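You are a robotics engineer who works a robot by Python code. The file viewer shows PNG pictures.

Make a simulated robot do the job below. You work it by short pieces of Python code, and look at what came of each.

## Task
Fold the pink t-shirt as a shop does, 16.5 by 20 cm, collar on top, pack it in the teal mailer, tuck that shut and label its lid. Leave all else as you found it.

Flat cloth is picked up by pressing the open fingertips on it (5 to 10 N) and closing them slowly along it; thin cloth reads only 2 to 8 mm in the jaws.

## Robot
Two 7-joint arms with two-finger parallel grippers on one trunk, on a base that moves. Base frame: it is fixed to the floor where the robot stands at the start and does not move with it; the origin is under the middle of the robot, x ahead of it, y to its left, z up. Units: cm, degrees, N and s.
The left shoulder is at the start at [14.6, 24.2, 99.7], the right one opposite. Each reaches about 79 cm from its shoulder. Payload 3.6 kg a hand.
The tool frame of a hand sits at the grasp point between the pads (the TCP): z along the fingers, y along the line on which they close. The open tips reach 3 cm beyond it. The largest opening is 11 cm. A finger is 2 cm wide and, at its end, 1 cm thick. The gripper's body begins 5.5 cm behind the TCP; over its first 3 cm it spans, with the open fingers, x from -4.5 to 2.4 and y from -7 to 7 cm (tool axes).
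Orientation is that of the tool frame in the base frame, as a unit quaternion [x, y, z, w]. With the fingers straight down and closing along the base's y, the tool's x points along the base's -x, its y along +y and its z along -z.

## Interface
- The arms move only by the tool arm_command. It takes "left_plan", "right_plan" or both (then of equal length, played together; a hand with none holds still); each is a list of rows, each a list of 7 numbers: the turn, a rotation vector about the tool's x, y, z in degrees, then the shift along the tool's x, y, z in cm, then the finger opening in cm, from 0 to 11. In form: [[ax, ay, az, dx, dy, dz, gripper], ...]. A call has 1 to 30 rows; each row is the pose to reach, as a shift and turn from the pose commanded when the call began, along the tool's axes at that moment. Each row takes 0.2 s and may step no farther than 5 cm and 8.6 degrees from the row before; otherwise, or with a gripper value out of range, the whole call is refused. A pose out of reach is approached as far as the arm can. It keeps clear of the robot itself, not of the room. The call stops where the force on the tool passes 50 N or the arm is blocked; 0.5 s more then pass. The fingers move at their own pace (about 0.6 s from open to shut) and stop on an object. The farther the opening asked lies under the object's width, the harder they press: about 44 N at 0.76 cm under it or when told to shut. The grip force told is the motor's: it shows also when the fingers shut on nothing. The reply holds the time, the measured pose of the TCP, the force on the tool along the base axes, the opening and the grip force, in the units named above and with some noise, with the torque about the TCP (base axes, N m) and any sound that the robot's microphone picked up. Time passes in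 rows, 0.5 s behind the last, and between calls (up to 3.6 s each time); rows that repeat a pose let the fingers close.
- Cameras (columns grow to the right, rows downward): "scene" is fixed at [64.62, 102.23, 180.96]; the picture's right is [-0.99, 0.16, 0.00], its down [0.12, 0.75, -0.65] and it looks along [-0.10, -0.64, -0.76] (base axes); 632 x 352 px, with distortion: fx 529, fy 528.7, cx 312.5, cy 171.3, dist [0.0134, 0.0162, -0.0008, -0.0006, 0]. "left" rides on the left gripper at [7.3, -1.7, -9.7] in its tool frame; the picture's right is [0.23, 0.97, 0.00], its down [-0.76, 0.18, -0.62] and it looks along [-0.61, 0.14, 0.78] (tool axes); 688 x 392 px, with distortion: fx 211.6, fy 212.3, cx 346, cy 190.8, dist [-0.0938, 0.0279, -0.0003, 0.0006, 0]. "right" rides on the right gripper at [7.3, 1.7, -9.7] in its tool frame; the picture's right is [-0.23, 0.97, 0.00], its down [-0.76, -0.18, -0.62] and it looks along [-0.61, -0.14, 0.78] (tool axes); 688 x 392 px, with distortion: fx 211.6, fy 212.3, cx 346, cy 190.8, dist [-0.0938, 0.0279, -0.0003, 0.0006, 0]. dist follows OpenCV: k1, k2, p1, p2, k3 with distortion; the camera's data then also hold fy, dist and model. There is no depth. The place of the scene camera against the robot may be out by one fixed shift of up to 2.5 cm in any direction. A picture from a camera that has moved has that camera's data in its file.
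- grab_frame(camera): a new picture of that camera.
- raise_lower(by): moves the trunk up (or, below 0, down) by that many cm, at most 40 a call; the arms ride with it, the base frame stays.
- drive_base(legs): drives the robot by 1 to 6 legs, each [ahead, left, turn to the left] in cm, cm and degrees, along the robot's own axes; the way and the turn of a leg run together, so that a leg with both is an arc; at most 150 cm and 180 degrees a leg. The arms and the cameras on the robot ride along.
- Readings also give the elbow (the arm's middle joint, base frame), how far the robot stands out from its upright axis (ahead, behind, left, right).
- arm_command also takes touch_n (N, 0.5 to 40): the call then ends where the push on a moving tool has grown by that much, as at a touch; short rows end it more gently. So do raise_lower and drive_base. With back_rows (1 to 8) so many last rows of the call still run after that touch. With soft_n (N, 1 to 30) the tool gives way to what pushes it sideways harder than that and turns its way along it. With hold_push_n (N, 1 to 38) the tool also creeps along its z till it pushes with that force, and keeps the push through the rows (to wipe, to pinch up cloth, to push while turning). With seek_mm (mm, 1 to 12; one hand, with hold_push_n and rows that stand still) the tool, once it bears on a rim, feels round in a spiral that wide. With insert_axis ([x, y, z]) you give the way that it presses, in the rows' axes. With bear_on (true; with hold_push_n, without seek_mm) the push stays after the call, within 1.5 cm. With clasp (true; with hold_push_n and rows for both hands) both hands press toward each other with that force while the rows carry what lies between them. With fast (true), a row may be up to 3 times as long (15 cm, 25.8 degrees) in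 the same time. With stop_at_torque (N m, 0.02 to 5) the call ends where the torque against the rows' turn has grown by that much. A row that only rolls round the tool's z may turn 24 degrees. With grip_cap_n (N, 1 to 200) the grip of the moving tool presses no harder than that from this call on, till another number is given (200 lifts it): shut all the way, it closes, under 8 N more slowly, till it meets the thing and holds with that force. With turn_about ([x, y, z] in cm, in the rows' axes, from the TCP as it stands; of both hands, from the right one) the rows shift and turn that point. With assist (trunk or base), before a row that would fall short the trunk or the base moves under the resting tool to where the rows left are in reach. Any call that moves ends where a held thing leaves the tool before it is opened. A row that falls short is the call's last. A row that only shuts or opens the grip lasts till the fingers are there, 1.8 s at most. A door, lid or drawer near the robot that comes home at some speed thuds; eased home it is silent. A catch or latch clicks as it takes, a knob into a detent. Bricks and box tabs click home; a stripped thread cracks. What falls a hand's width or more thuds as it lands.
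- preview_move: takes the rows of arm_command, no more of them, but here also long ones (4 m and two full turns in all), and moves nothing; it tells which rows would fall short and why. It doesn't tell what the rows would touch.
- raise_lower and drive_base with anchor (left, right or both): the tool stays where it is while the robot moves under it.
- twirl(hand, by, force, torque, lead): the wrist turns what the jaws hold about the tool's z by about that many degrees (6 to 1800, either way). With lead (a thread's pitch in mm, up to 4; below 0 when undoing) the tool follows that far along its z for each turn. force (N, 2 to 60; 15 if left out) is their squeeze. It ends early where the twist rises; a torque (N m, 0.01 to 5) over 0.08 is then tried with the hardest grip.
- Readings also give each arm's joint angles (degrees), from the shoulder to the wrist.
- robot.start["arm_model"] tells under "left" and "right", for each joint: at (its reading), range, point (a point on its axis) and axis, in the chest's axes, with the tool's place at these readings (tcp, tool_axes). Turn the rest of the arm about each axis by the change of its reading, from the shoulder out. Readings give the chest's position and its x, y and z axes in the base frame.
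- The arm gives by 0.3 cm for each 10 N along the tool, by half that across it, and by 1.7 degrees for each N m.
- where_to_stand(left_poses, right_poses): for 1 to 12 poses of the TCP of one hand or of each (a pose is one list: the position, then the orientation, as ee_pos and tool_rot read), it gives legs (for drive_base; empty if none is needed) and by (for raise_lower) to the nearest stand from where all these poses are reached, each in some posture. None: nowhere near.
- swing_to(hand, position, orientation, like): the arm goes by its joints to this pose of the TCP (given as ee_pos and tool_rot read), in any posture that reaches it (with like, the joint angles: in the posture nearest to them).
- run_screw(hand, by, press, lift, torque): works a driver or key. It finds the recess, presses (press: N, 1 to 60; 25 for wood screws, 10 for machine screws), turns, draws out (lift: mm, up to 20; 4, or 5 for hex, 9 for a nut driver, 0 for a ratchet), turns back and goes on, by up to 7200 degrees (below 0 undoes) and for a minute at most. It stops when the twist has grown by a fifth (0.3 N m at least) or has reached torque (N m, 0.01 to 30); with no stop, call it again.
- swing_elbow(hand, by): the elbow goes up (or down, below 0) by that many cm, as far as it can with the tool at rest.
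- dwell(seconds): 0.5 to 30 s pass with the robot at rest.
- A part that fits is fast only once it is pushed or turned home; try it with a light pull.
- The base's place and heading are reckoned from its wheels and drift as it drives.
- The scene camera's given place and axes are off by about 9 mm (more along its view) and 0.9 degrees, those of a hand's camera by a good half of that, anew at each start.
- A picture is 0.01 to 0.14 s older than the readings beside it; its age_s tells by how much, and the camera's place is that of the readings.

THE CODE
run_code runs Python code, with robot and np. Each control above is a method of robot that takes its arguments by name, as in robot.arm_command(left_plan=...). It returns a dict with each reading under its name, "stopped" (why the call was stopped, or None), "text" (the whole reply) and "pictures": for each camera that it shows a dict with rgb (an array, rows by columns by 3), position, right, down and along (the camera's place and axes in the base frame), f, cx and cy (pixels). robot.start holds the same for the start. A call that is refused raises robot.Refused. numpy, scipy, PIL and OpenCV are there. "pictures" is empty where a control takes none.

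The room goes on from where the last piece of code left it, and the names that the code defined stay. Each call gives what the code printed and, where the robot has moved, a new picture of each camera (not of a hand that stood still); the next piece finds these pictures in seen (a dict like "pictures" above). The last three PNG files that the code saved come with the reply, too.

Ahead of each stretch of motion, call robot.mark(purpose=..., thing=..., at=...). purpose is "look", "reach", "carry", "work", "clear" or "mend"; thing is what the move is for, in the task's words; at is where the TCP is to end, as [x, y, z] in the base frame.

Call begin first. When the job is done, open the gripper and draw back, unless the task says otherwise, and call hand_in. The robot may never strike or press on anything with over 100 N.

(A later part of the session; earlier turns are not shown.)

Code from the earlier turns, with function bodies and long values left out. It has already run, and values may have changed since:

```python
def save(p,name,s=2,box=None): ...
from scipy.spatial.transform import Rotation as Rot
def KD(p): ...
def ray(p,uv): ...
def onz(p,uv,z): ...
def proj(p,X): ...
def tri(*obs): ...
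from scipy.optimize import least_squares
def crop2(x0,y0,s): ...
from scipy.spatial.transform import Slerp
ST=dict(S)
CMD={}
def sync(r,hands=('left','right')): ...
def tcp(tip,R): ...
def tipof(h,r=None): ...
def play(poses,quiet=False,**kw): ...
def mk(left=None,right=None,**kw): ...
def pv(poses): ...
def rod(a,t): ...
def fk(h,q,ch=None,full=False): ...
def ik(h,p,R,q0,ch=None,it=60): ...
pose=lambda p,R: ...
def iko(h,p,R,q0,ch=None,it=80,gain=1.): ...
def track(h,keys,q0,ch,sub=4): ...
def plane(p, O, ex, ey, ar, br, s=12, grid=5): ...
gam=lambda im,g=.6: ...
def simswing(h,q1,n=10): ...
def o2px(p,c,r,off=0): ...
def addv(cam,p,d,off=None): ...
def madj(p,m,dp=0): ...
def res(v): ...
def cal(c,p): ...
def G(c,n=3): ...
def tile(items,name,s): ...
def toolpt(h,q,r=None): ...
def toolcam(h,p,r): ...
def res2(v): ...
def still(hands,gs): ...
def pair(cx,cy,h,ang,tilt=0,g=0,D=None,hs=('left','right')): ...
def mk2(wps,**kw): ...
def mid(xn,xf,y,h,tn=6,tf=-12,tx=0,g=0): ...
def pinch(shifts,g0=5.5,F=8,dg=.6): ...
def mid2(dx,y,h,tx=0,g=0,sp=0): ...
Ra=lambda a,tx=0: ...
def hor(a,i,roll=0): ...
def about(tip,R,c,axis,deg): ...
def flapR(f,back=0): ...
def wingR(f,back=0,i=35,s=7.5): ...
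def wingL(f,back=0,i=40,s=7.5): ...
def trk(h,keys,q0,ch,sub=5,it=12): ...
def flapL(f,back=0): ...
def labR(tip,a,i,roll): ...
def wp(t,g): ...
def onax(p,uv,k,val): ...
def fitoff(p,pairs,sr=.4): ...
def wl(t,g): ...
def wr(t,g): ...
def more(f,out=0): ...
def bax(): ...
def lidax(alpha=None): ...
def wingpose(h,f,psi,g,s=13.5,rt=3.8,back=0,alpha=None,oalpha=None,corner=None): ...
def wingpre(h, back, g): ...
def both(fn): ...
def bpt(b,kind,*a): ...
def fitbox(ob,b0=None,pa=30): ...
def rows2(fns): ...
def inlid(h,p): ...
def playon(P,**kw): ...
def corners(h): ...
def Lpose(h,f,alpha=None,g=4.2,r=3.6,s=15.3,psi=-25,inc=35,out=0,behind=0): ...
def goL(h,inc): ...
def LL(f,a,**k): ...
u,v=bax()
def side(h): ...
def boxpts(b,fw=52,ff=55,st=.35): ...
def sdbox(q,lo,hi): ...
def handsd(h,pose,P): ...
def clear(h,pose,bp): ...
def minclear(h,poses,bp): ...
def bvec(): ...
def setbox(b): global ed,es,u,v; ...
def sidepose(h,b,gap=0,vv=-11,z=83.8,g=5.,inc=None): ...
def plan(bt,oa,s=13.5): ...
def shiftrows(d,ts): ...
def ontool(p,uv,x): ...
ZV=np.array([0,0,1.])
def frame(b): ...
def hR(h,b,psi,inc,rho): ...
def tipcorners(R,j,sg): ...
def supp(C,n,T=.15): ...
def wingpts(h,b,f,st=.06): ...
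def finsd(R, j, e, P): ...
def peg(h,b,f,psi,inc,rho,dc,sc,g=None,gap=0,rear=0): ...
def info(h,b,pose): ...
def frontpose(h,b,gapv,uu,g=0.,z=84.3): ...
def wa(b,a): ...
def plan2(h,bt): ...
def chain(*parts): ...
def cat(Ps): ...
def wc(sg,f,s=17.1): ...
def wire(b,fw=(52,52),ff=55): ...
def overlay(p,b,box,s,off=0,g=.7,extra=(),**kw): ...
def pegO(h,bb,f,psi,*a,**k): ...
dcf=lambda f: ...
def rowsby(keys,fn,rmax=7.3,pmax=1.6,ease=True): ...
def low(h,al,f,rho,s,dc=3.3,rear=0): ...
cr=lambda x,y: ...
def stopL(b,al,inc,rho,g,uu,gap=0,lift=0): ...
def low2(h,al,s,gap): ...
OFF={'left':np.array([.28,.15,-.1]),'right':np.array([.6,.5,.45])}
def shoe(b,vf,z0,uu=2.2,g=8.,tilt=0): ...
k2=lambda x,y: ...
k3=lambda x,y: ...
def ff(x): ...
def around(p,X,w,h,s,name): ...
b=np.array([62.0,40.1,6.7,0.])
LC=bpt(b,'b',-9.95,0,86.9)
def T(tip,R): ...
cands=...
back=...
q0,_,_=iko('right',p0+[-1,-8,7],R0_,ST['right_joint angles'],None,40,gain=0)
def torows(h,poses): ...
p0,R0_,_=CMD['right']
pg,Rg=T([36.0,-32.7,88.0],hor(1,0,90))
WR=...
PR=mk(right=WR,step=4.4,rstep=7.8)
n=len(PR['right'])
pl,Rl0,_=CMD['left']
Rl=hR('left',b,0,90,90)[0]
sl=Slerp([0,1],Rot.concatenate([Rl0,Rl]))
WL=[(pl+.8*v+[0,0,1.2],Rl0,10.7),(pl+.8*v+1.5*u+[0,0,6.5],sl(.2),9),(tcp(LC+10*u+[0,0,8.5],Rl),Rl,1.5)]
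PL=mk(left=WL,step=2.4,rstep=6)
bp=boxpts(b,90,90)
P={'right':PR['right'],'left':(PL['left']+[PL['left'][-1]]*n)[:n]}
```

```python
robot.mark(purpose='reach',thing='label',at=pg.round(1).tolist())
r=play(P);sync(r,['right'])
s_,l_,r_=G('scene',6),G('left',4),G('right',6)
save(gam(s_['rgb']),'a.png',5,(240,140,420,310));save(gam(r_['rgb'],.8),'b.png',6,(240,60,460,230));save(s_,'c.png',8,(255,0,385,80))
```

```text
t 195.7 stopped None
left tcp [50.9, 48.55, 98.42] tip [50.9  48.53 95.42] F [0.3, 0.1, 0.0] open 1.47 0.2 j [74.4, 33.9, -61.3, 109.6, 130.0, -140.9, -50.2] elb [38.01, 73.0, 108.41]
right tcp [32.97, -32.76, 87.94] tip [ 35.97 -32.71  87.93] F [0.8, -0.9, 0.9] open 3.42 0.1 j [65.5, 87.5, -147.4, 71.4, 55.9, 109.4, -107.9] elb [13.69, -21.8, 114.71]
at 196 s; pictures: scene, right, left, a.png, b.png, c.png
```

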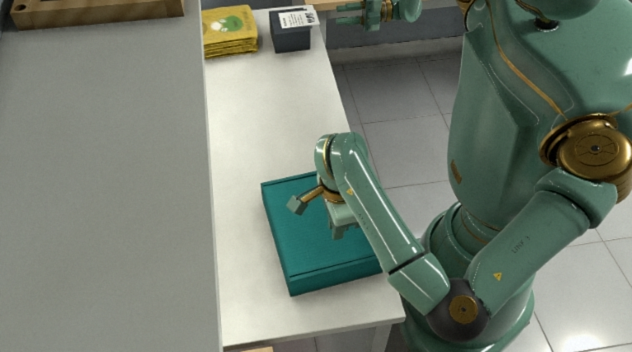

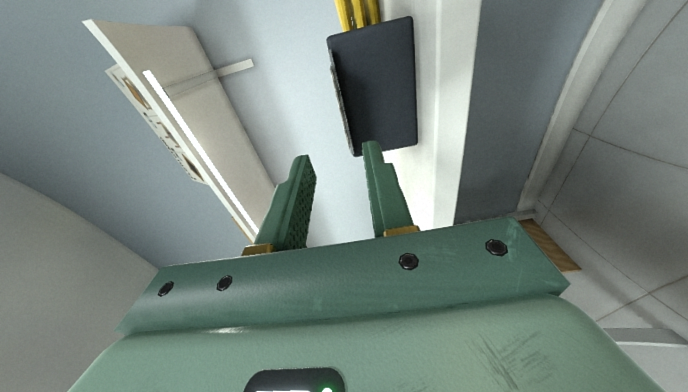

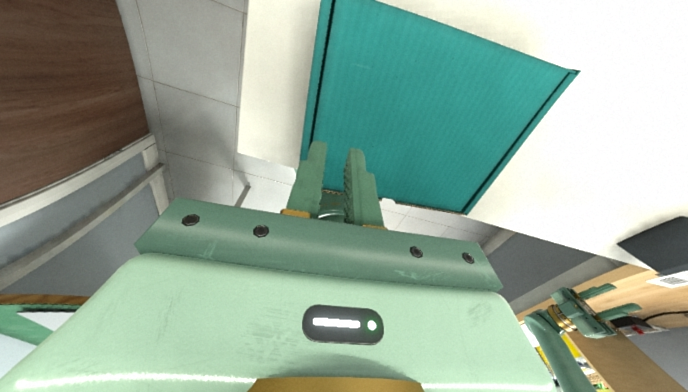

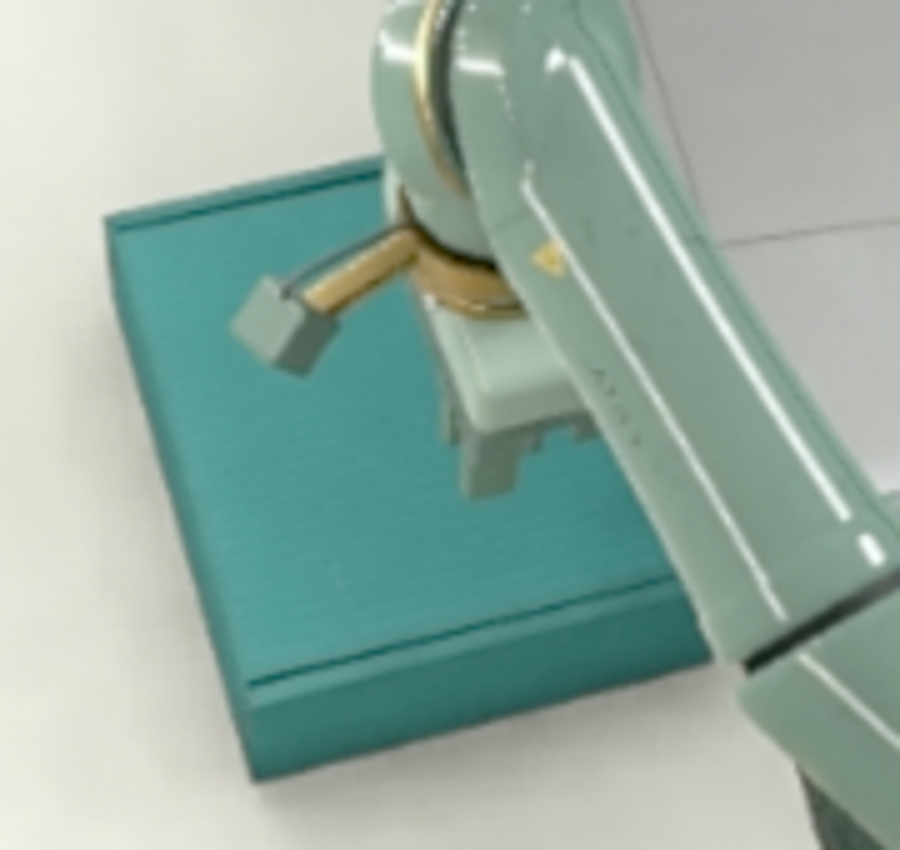

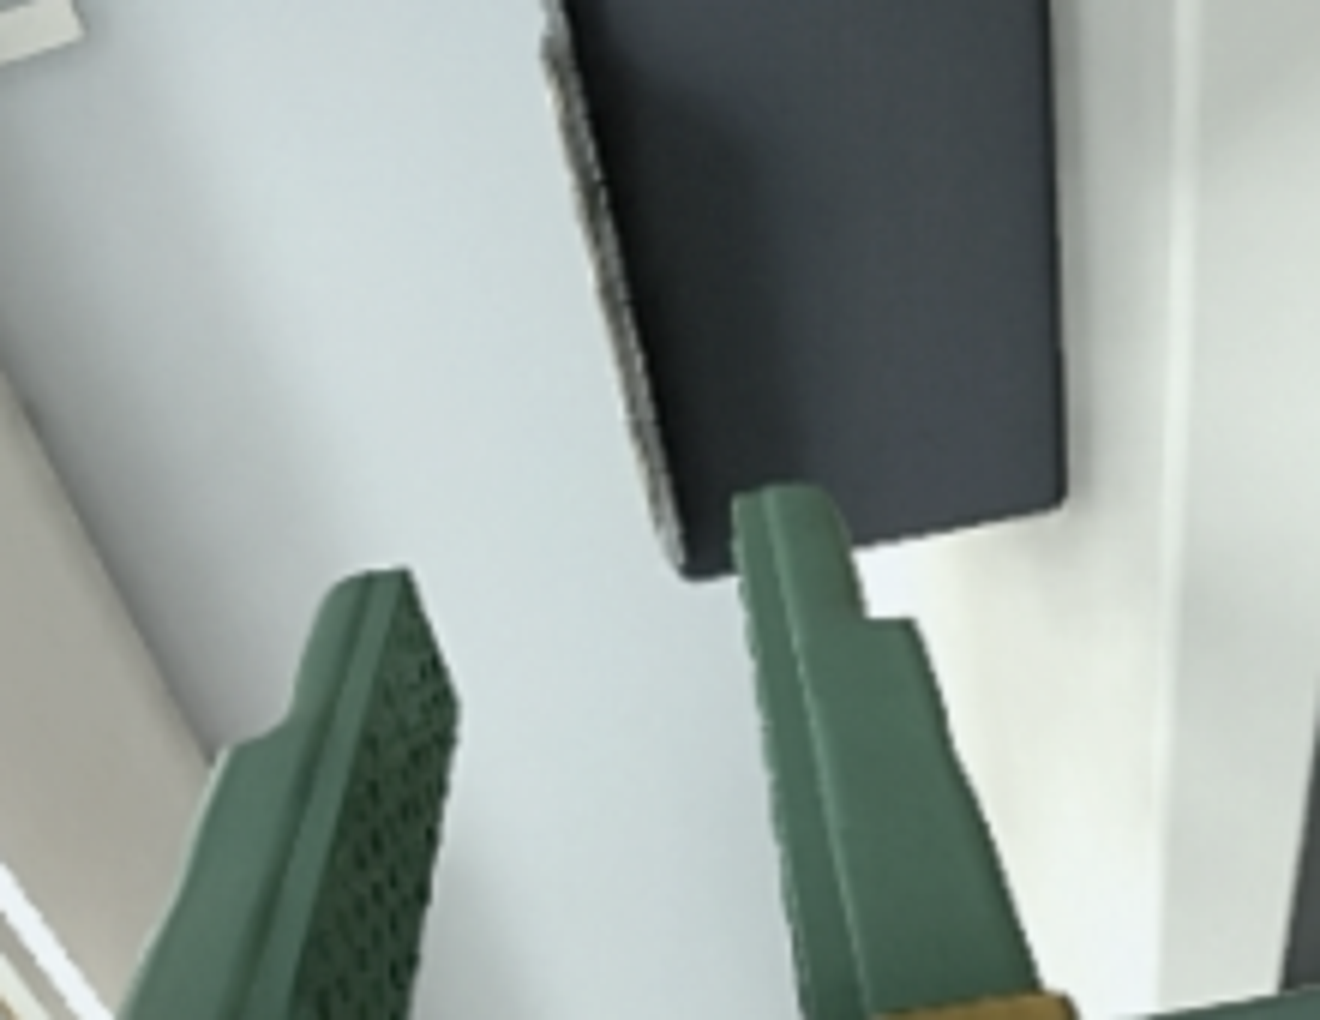

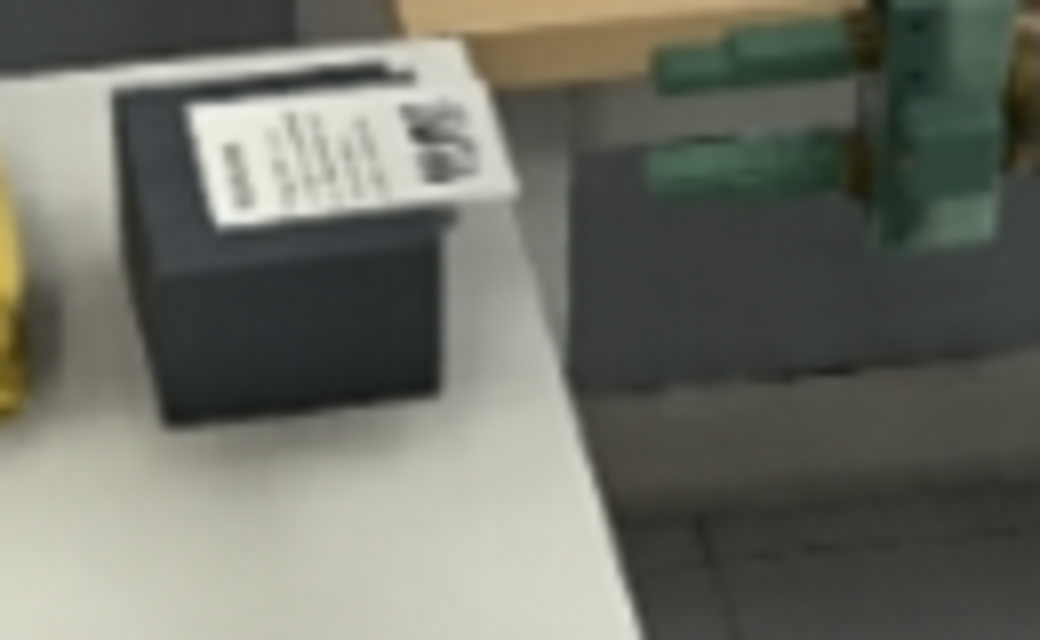

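```python
r_=G('right',10)
im=gam(r_['rgb'],.7)[5:170,315:430]
save(np.rot90(im),'b.png',9)
print(r_['position'].round(2))
for nm,X in dict(nearP=[40.45,-29.4,87.1],nearM=[40.55,-37.1,87.1],barP=[43.1,-28,87],barM=[43.1,-38.3,87],botP=[43.7,-27.5,79.95],botM=[43.8,-38.9,79.95]).items(): print(nm,proj(r_,np.array(X))[0].round(1))
```

```text
[ 24.17 -39.8   85.91]
nearP [357.5 164.5]
nearM [336.7  73.3]
barP [359.7 161.6]
barM [335.2  50.3]
botP [426.1 150.1]
botM [425.1  18. ]
at 196 s; pictures: b.png
```

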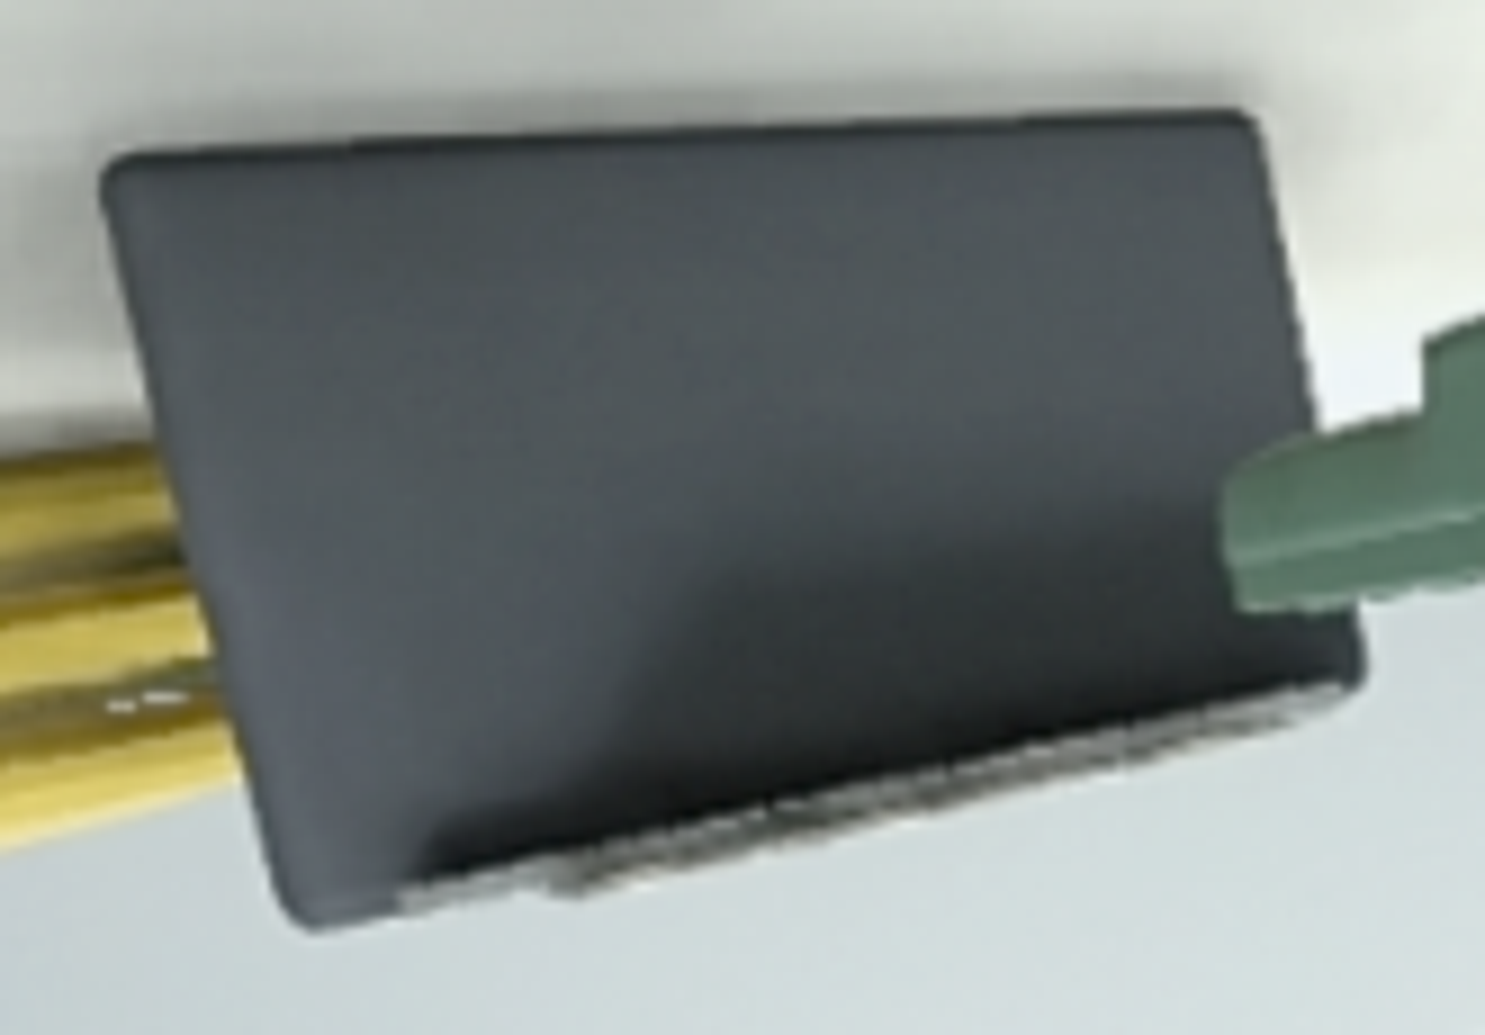

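```python
rr=lambda X,Y:(315+114-((Y+.5)/9-.5),5+((X+.5)/9-.5))
pts=[((-1,0),rr(97,155)),((1,0),rr(1255,104)),((-1,1),rr(295,942)),((1,1),rr(1374,690))]
for Hh in(7.0,7.2):
    def f2(x):
        y=np.radians(x[3]);uu=np.array([-np.sin(y),np.cos(y),0]);return np.r_[np.concatenate([proj(r_,x[:3]+a*x[4]/2*uu+z*Hh*ZV)[0]-uv for (a,z),uv in pts]),(x[3]-1)/1.5]
    o_=least_squares(f2,[44,-33,80.3,1,11.4]);print(Hh,o_.x.round(2),o_.fun.round(1))
for x in(40.5,41,41.5,42):
    out=[]
    for q in((580,897),(1290,722)):
        o0,d=ray(r_,rr(*q));out.append((o0+d*(x-o0[0])/d[0]).round(2).tolist())
    print(out)
for x in(43.2,43.7,44.2):
    out=[]
    for q in((400,912),(1345,690)):
        o0,d=ray(r_,rr(*q));out.append((o0+d*(x-o0[0])/d[0]).round(2).tolist())
    print('bar',out)
# fingertips in the scene view
A8=crop2(255,0,8);R_=Rot.from_quat(ST['right_tool_rot'])
for nm,q,uv in(('upper tip -y top',[1,-2.6,3],(652,55)),('lower tip +y bottom',[-1,2.6,3],(650,190))):
    X=toolpt('right',q);print(nm,X.round(2),onz(s_,A8(*uv),X[2]-.4).round(2))
print('label near in scene',onz(s_,A8(520,193),87.1).round(2))
```

```text
7.0 [ 44.41 -33.64  80.69   1.48  11.21] [ 0.2 -0.3 -0.3  0.4 -0.   0.3  0.1 -0.4  0.3]
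7.2 [ 44.99 -33.47  80.54   1.48  11.53] [ 0.2 -0.3 -0.3  0.4 -0.   0.3  0.1 -0.4  0.3]
[[40.5, -37.49, 87.5], [40.5, -31.18, 87.48]]
[[41.0, -37.41, 87.55], [41.0, -30.92, 87.53]]
[[41.5, -37.34, 87.6], [41.5, -30.65, 87.58]]
[[42.0, -37.27, 87.65], [42.0, -30.39, 87.62]]
bar [[43.2, -38.5, 87.52], [43.2, -28.99, 87.53]]
bar [[43.7, -38.47, 87.56], [43.7, -28.71, 87.58]]
bar [[44.2, -38.43, 87.61], [44.2, -28.42, 87.62]]
upper tip -y top [ 35.99 -33.72  90.53] [ 34.87 -33.27  90.13]
lower tip +y bottom [ 35.95 -31.71  85.34] [ 34.93 -32.31  84.94]
label near in scene [ 40.41 -29.78  87.1 ]
at 196 s; pictures: none, as the robot has not moved
```

```python
Rg=hor(1.2,0,90);tg=np.array([43.3,-33.5,87.58])
P=mk(right=[(*T([39.5,-33.4,87.62],Rg),3.0),(*T(tg,Rg),1.7)],step=1.8)
P['right']+= [[P['right'][-1][0],Rg,0.],[P['right'][-1][0],Rg,0.]]
r=pv(P)
if 'short' not in r['text']:
    robot.mark(purpose='reach',thing='label',at=T(tg,Rg)[0].round(1).tolist())
    r=play(P)
    r_=G('right',5);save(gam(r_['rgb'],.8),'a.png',5,(240,60,460,250))
    if not r['stopped'] and r['right_opening']<.3:
        P={'right':[[*T(tg+np.array(d),hor(1.2,i,90)),0.] for d,i in(([-.05,0,.3],1.5),([-.15,0,.9],4),([-.4,0,1.7],7),([-.8,0,2.6],10),([-1.3,0,3.4],11))]}
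        robot.mark(purpose='work',thing='label',at=P['right'][-1][0].round(1).tolist())
        r=play(P,touch_n=10)
        s_,r_=G('scene',6),G('right',6);save(gam(r_['rgb'],.8),'b.png',4,(220,10,480,250));save(s_,'c.png',8,(255,0,385,80))
```

```text
9 rows: every row is in reach
t 198.2 stopped None
left tcp [50.9, 48.56, 98.42] tip [50.9  48.54 95.42] F [0.2, -0.1, -0.2] open 1.47 0.1 j [74.6, 34.0, -61.3, 109.7, 130.2, -141.0, -50.0] elb [38.01, 73.0, 108.41]
right tcp [40.36, -33.56, 87.61] tip [ 43.36 -33.49  87.62] F [0.0, -0.9, 1.0] open 0.0 42.1 j [58.8, 83.6, -130.1, 65.1, 60.5, 95.1, -97.9] elb [15.79, -21.4, 113.1]
t 200.4 stopped None
left tcp [50.9, 48.56, 98.42] tip [50.9  48.54 95.42] F [0.1, 0.5, -0.2] open 1.47 0.0 j [74.5, 34.0, -61.3, 109.7, 130.1, -141.0, -50.1] elb [38.01, 73.0, 108.41]
right tcp [39.08, -33.47, 91.58] tip [ 42.03 -33.42  91.01] F [0.6, -0.9, 0.4] open 0.0 41.5 j [60.9, 100.5, -115.9, 80.6, 52.7, 66.1, -84.7] elb [9.29, -21.82, 119.09]
at 200 s; pictures: scene, right, a.png, b.png, c.png
```

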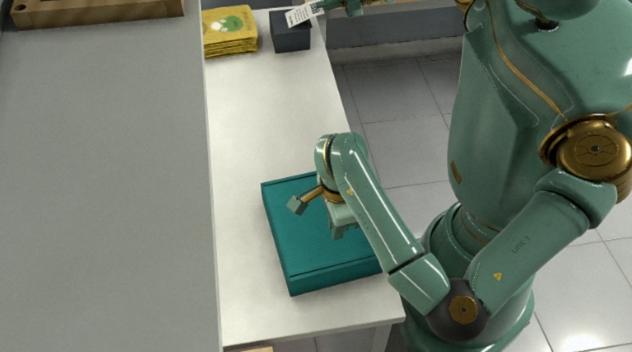

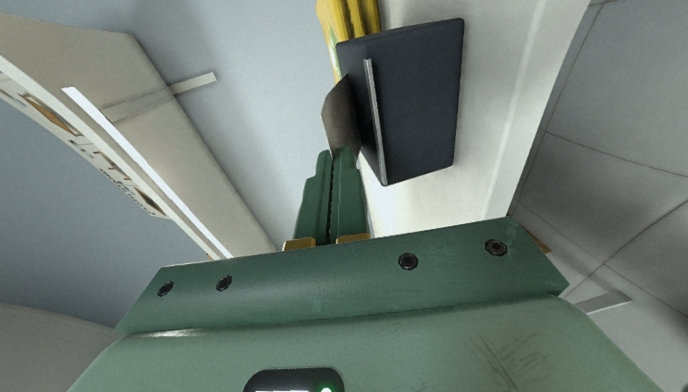

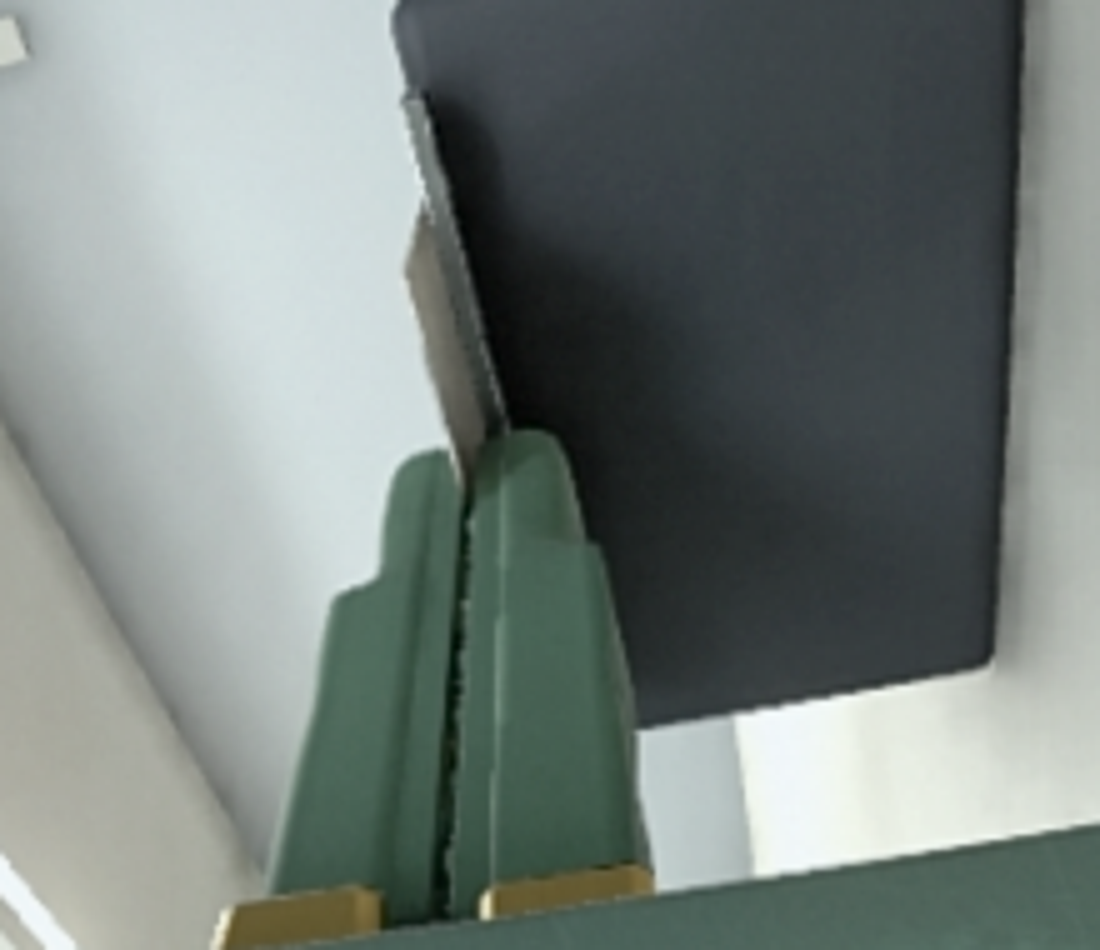

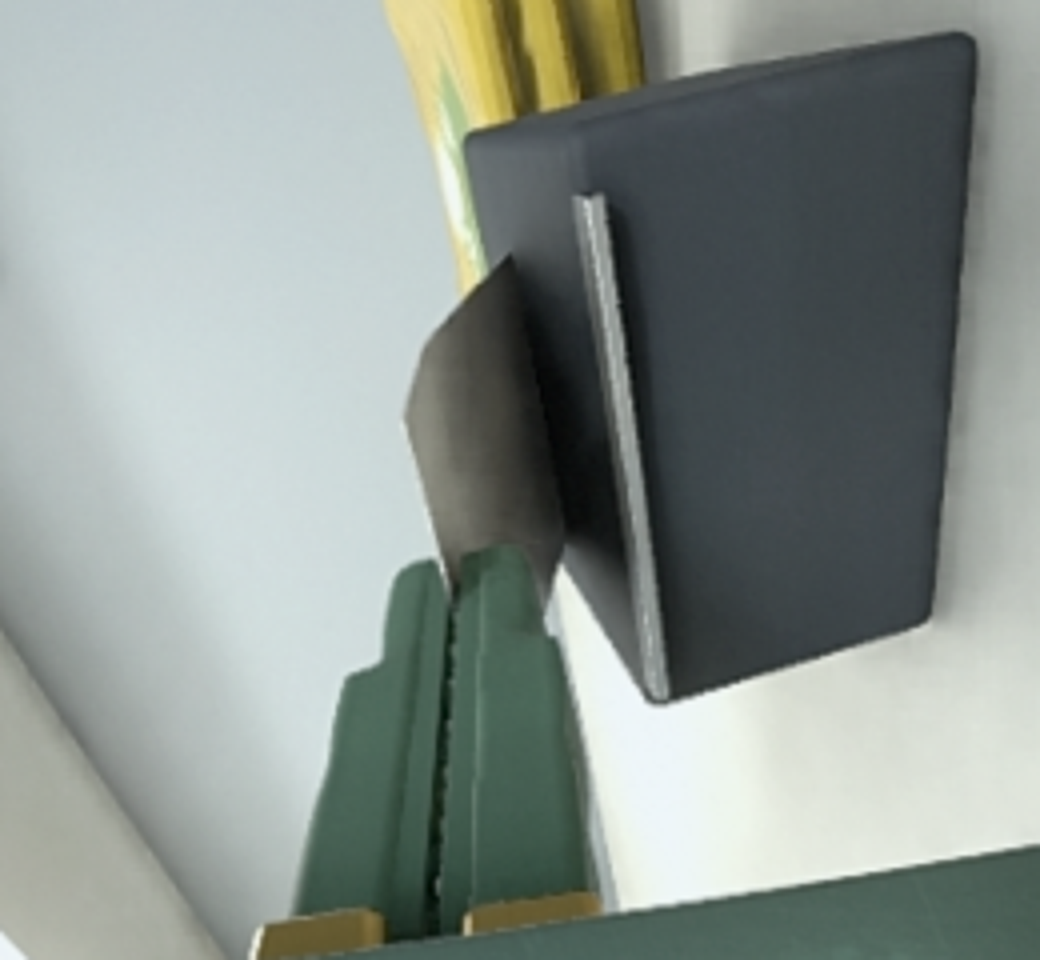

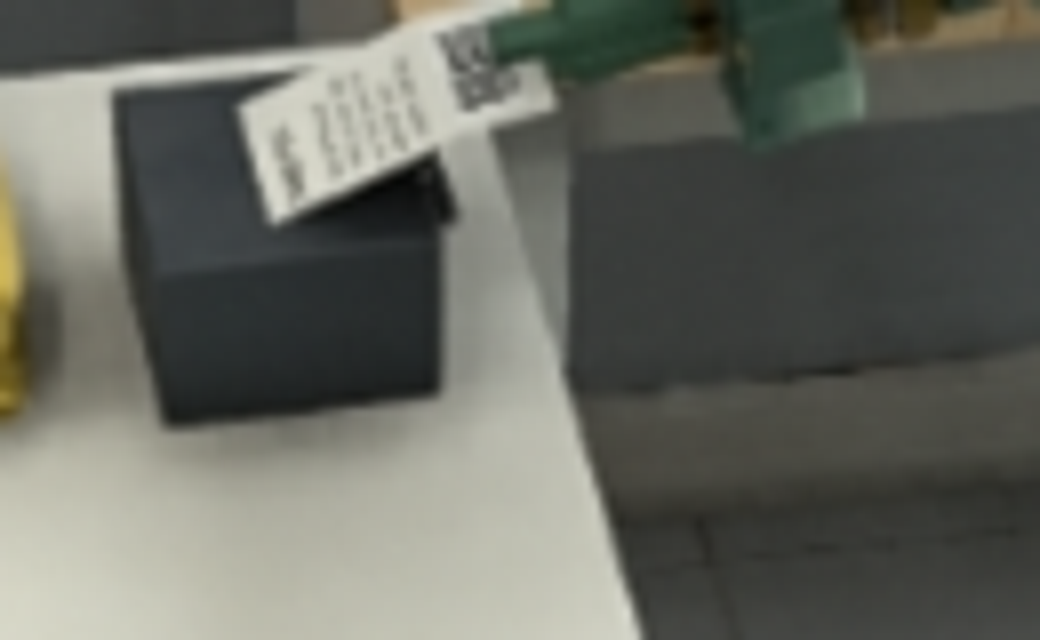

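```python
OFF['right']=np.array([.55,.5,.4]);Rp=hor(96.7,12,90)
W=[(*T([41.6,-31.5,95.3],hor(6,9,90)),0.),(*T([47,-5,97.5],hor(55,9,90)),0.),(*T(LC-12*u+[0,0,9]+OFF['right'],hor(92,11,90)),0.),(*T(LC-4.3*u+[0,0,6.3]+OFF['right'],Rp),0.)]
P=mk(right=W,step=3.8,rstep=7)
r=pv({'right':P['right']+[[*T(LC-4.7*u+[0,0,1.8]+OFF['right'],hor(96.7,14,90)),0.]]})
if 'short' not in r['text']:
    robot.mark(purpose='carry',thing='label',at=T(LC-4.7*u+[0,0,1.8],Rp)[0].round(1).tolist())
    r=playon(P)
    s_,l_,r_=G('scene',6),G('left',5),G('right',6)
    save(gam(s_['rgb']),'a.png',5,(240,120,420,310));save(gam(r_['rgb'],.8),'b.png',3,(200,0,600,260));save(gam(l_['rgb'],.8),'c.png',4,(280,0,620,260))
```

```text
23 rows: every row is in reach
t 205.3 stopped None
left tcp [50.92, 48.58, 98.41] tip [50.92 48.56 95.41] F [0.4, 0.3, -0.4] open 1.47 0.0 j [74.7, 34.0, -61.4, 109.7, 130.3, -141.0, -49.9] elb [38.09, 72.99, 108.39]
right tcp [53.56, 32.34, 94.32] tip [53.21 35.26 93.71] F [0.7, -0.7, -1.1] open 0.0 42.0 j [73.7, 35.9, -89.7, 86.5, -33.7, 49.5, -22.7] elb [37.08, -6.61, 106.81]
at 205 s; pictures: scene, right, a.png, b.png, c.png
```

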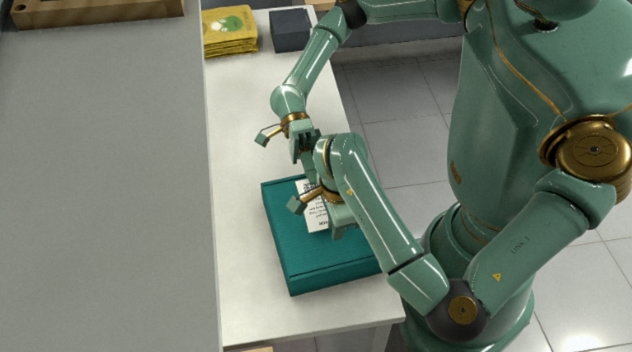

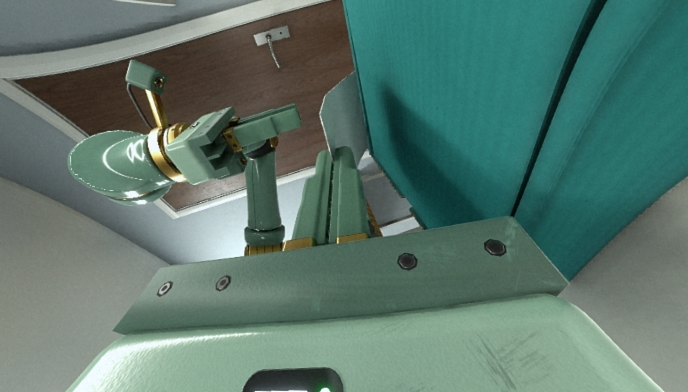

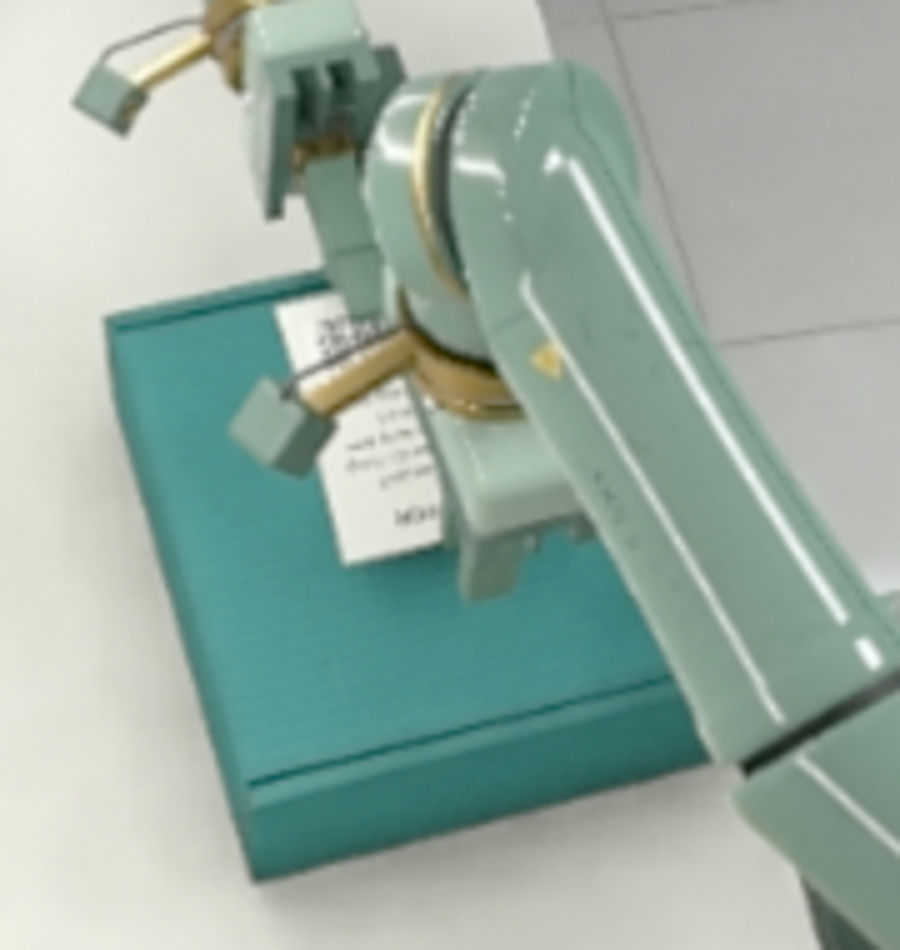

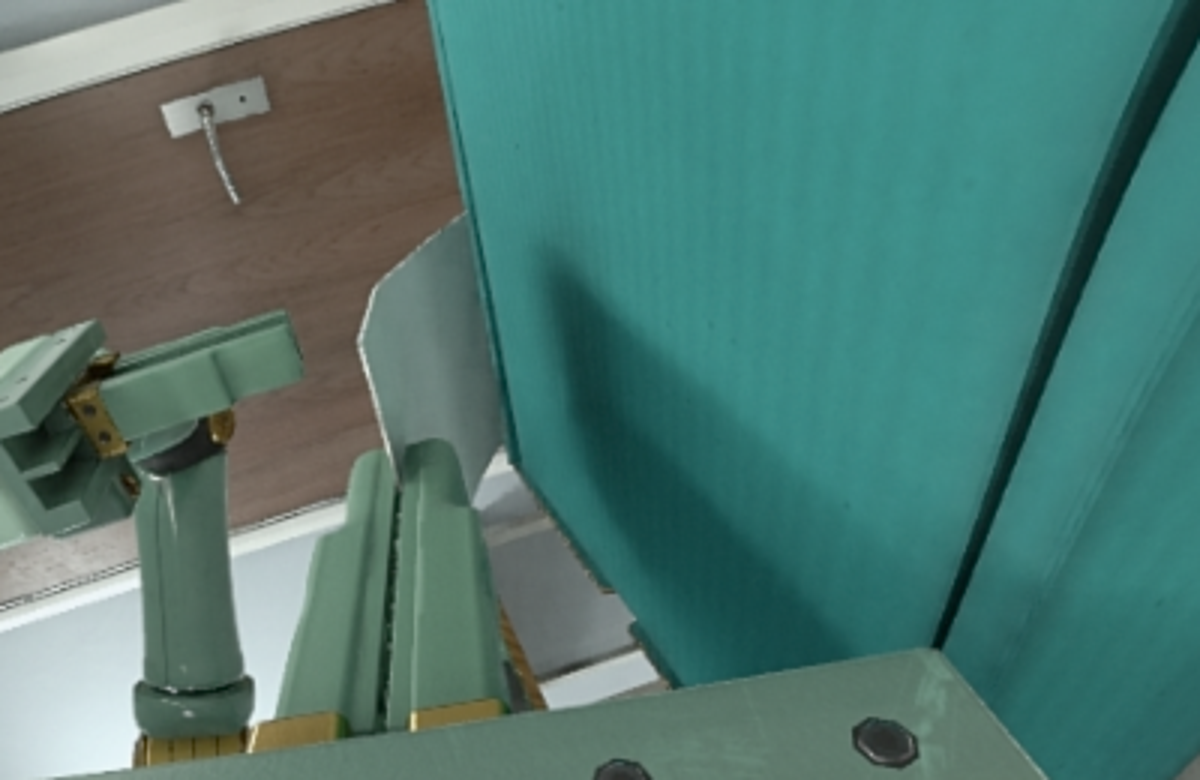

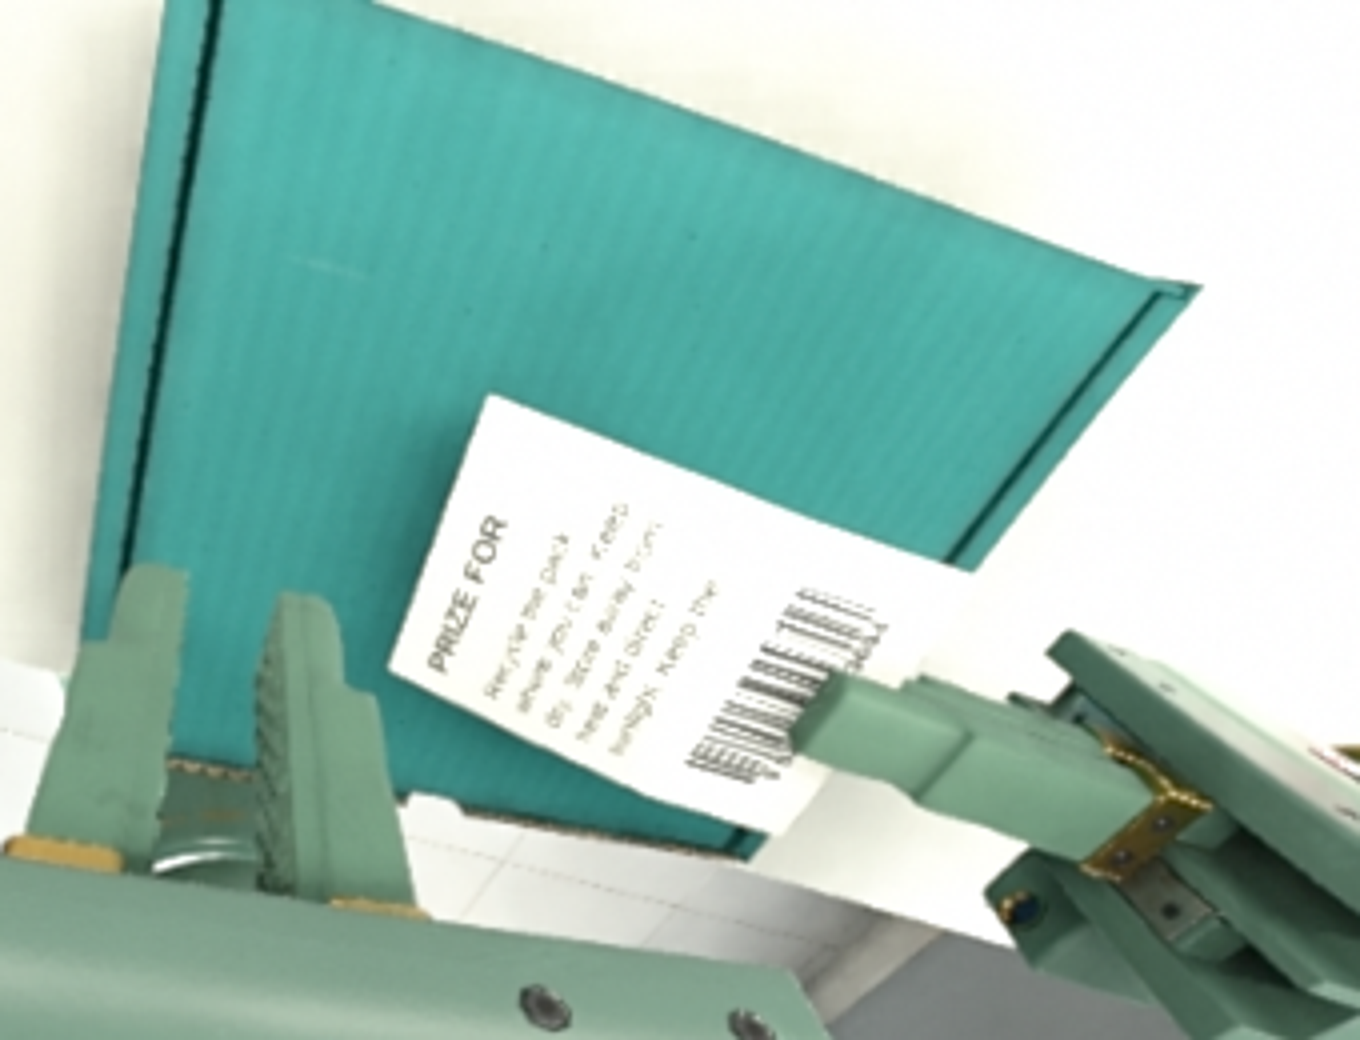

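```python
ka=crop2(240,120,5);kb=crop2(200,0,3);kc=crop2(280,0,4)
ob=[('scene',s_,('b',.15,-12.6,86.9),ka(105,316)),('scene',s_,('b',.15,12.6,80),ka(252,883)),
('left',l_,('b',.15,-12.6,86.9),kc(1203,286)),('left',l_,('b',-20.1,-12.6,86.9),kc(748,861)),('left',l_,('b',-20.0,0.,86.9),kc(432,808)),('right',r_,('b',-20.1,12.6,86.9),kb(508,462))]
bb,o=fitbox(ob,[62,40.1,6.7,0]);Hh,uu,vv,_,_=frame(bb)
def shiftcam(p,d): q=dict(p);q['position']=p['position']-d;return q
lq=shiftcam(l_,o['left']);rq=shiftcam(r_,o['right'])
loc=lambda X:np.array([(X-Hh)@vv,(X-Hh)@uu,X[2]]).round(2)
X,e=tri((s_,ka(344,566)),(lq,kc(490,394)),(rq,kb(466,211)));print('far rear',loc(X),e)
X,e=tri((lq,kc(388,670)),(rq,kb(502,447)));print('far front',loc(X),e)
X,e=tri((s_,ka(274,305)),(rq,kb(358,343)));print('near rear',loc(X),e)
print('tips',loc(tipof('right')-o['right']),'left tips',loc(tipof('left')-o['left']))
```

```text
box [61.91 40.2   7.01  0.  ] res [0.2, 0.3, -0.2, 0.0, -0.0, -0.3, -1.4, 0.3, 1.3, -0.0, 0.4, 0.1]
left told-real [0.19 0.18 0.15] [ 0.19 -0.07 -0.02]
right told-real [0.71 0.72 0.89] [-0.32 -0.2   0.19]
far rear [-6.33  4.18 88.72] [0.17, 0.06, 0.15]
far front [-14.16   4.    88.91] [0.24, 0.24]
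near rear [-6.2  -6.37 93.08] [0.07, 0.07]
tips [-10.03  -4.47  92.82] left tips [-10.1    9.49  95.26]
at 205 s; pictures: none, as the robot has not moved
```

```python
b=np.array([61.91,40.2,6.9,0.]);setbox(b);OFF={'left':np.array([.2,.18,.1]),'right':np.array([.7,.7,.8])}
def Rr(vv_,uu_,z,i,g=0.): return [*T(bpt(b,'b',vv_,uu_,z)+OFF['right'],hor(96.9,i,90)),g]
Rl=hR('left',b,0,90,90)[0]
def Ll(vv_,uu_,z,g): return [*T(bpt(b,'b',vv_,uu_,z)+OFF['left'],Rl),g]
VR=-9.8;VL=-9.95
P={'right':[Rr(VR-.15,-4.1,92.8,14),Rr(VR,-3.3,92.5,17),Rr(VR,-2.95,91.9,18),Rr(VR,-3.4,91.0,18),Rr(VR,-3.8,90.1,17),Rr(VR,-4.05,89.4,16),Rr(VR,-4.15,89.1,16)],
   'left':[Ll(VL,uu_,z,1.5) for uu_,z in((9.2,95.2),(8.2,94.7),(6.8,93.8),(5.3,92.4),(4.0,90.8),(3.4,89.4),(3.2,88.6))]}
bp=boxpts(b,90,90);print([clear('right',p,{'b':bp['body']})['b'][1] for p in P['right']])
r=pv(P)
if 'short' not in r['text']:
    robot.mark(purpose='carry',thing='label',at=P['right'][-1][0].round(1).tolist())
    r=playon(P)
    if not r['stopped']:
        P={'left':[Ll(VL,3.2,z,1.5) for z in(88.1,87.7,87.4,87.15,86.95,86.75,86.55,86.35)]}
        robot.mark(purpose='work',thing='label',at=Ll(VL,3.2,87,0)[0].round(1).tolist())
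        r=play(P,touch_n=6)
    s_,l_,r_=G('scene',6),G('left',5),G('right',6)
    save(gam(s_['rgb']),'a.png',5,(240,120,420,310));save(gam(r_['rgb'],.8),'b.png',4,(220,20,520,250));save(gam(l_['rgb'],.9),'c.png',4,(240,30,580,260))
```

```text
[np.float64(1.8), np.float64(1.6), np.float64(1.1), np.float64(1.0), np.float64(1.0), np.float64(0.9), np.float64(0.9)]
7 rows: every row is in reach
t 207.1 stopped None
left tcp [51.85, 41.96, 91.68] tip [51.85 41.94 88.68] F [0.3, 0.1, -0.2] open 1.47 0.0 j [67.5, 22.1, -64.1, 100.4, 113.3, -134.5, -55.0] elb [38.8, 67.01, 103.88]
right tcp [53.82, 32.78, 90.79] tip [53.47 35.64 89.96] F [0.6, -0.4, -1.1] open 0.0 41.2 j [72.9, 33.1, -92.1, 82.3, -36.3, 48.9, -22.9] elb [37.49, -5.2, 106.11]
t 208.9 stopped None
left tcp [51.87, 42.02, 89.8] tip [51.87 42.   86.8 ] F [-1.1, 1.0, 5.7] open 1.49 0.2 j [63.5, 21.2, -62.3, 99.2, 108.9, -134.3, -57.6] elb [37.91, 66.61, 102.19]
right tcp [53.78, 32.8, 90.83] tip [53.43 35.66 90.  ] F [1.3, -0.1, -1.3] open 0.0 41.8 j [72.8, 33.1, -92.1, 82.3, -36.3, 48.8, -23.0] elb [37.49, -5.2, 106.11]
at 209 s; pictures: scene, right, left, a.png, b.png, c.png
```

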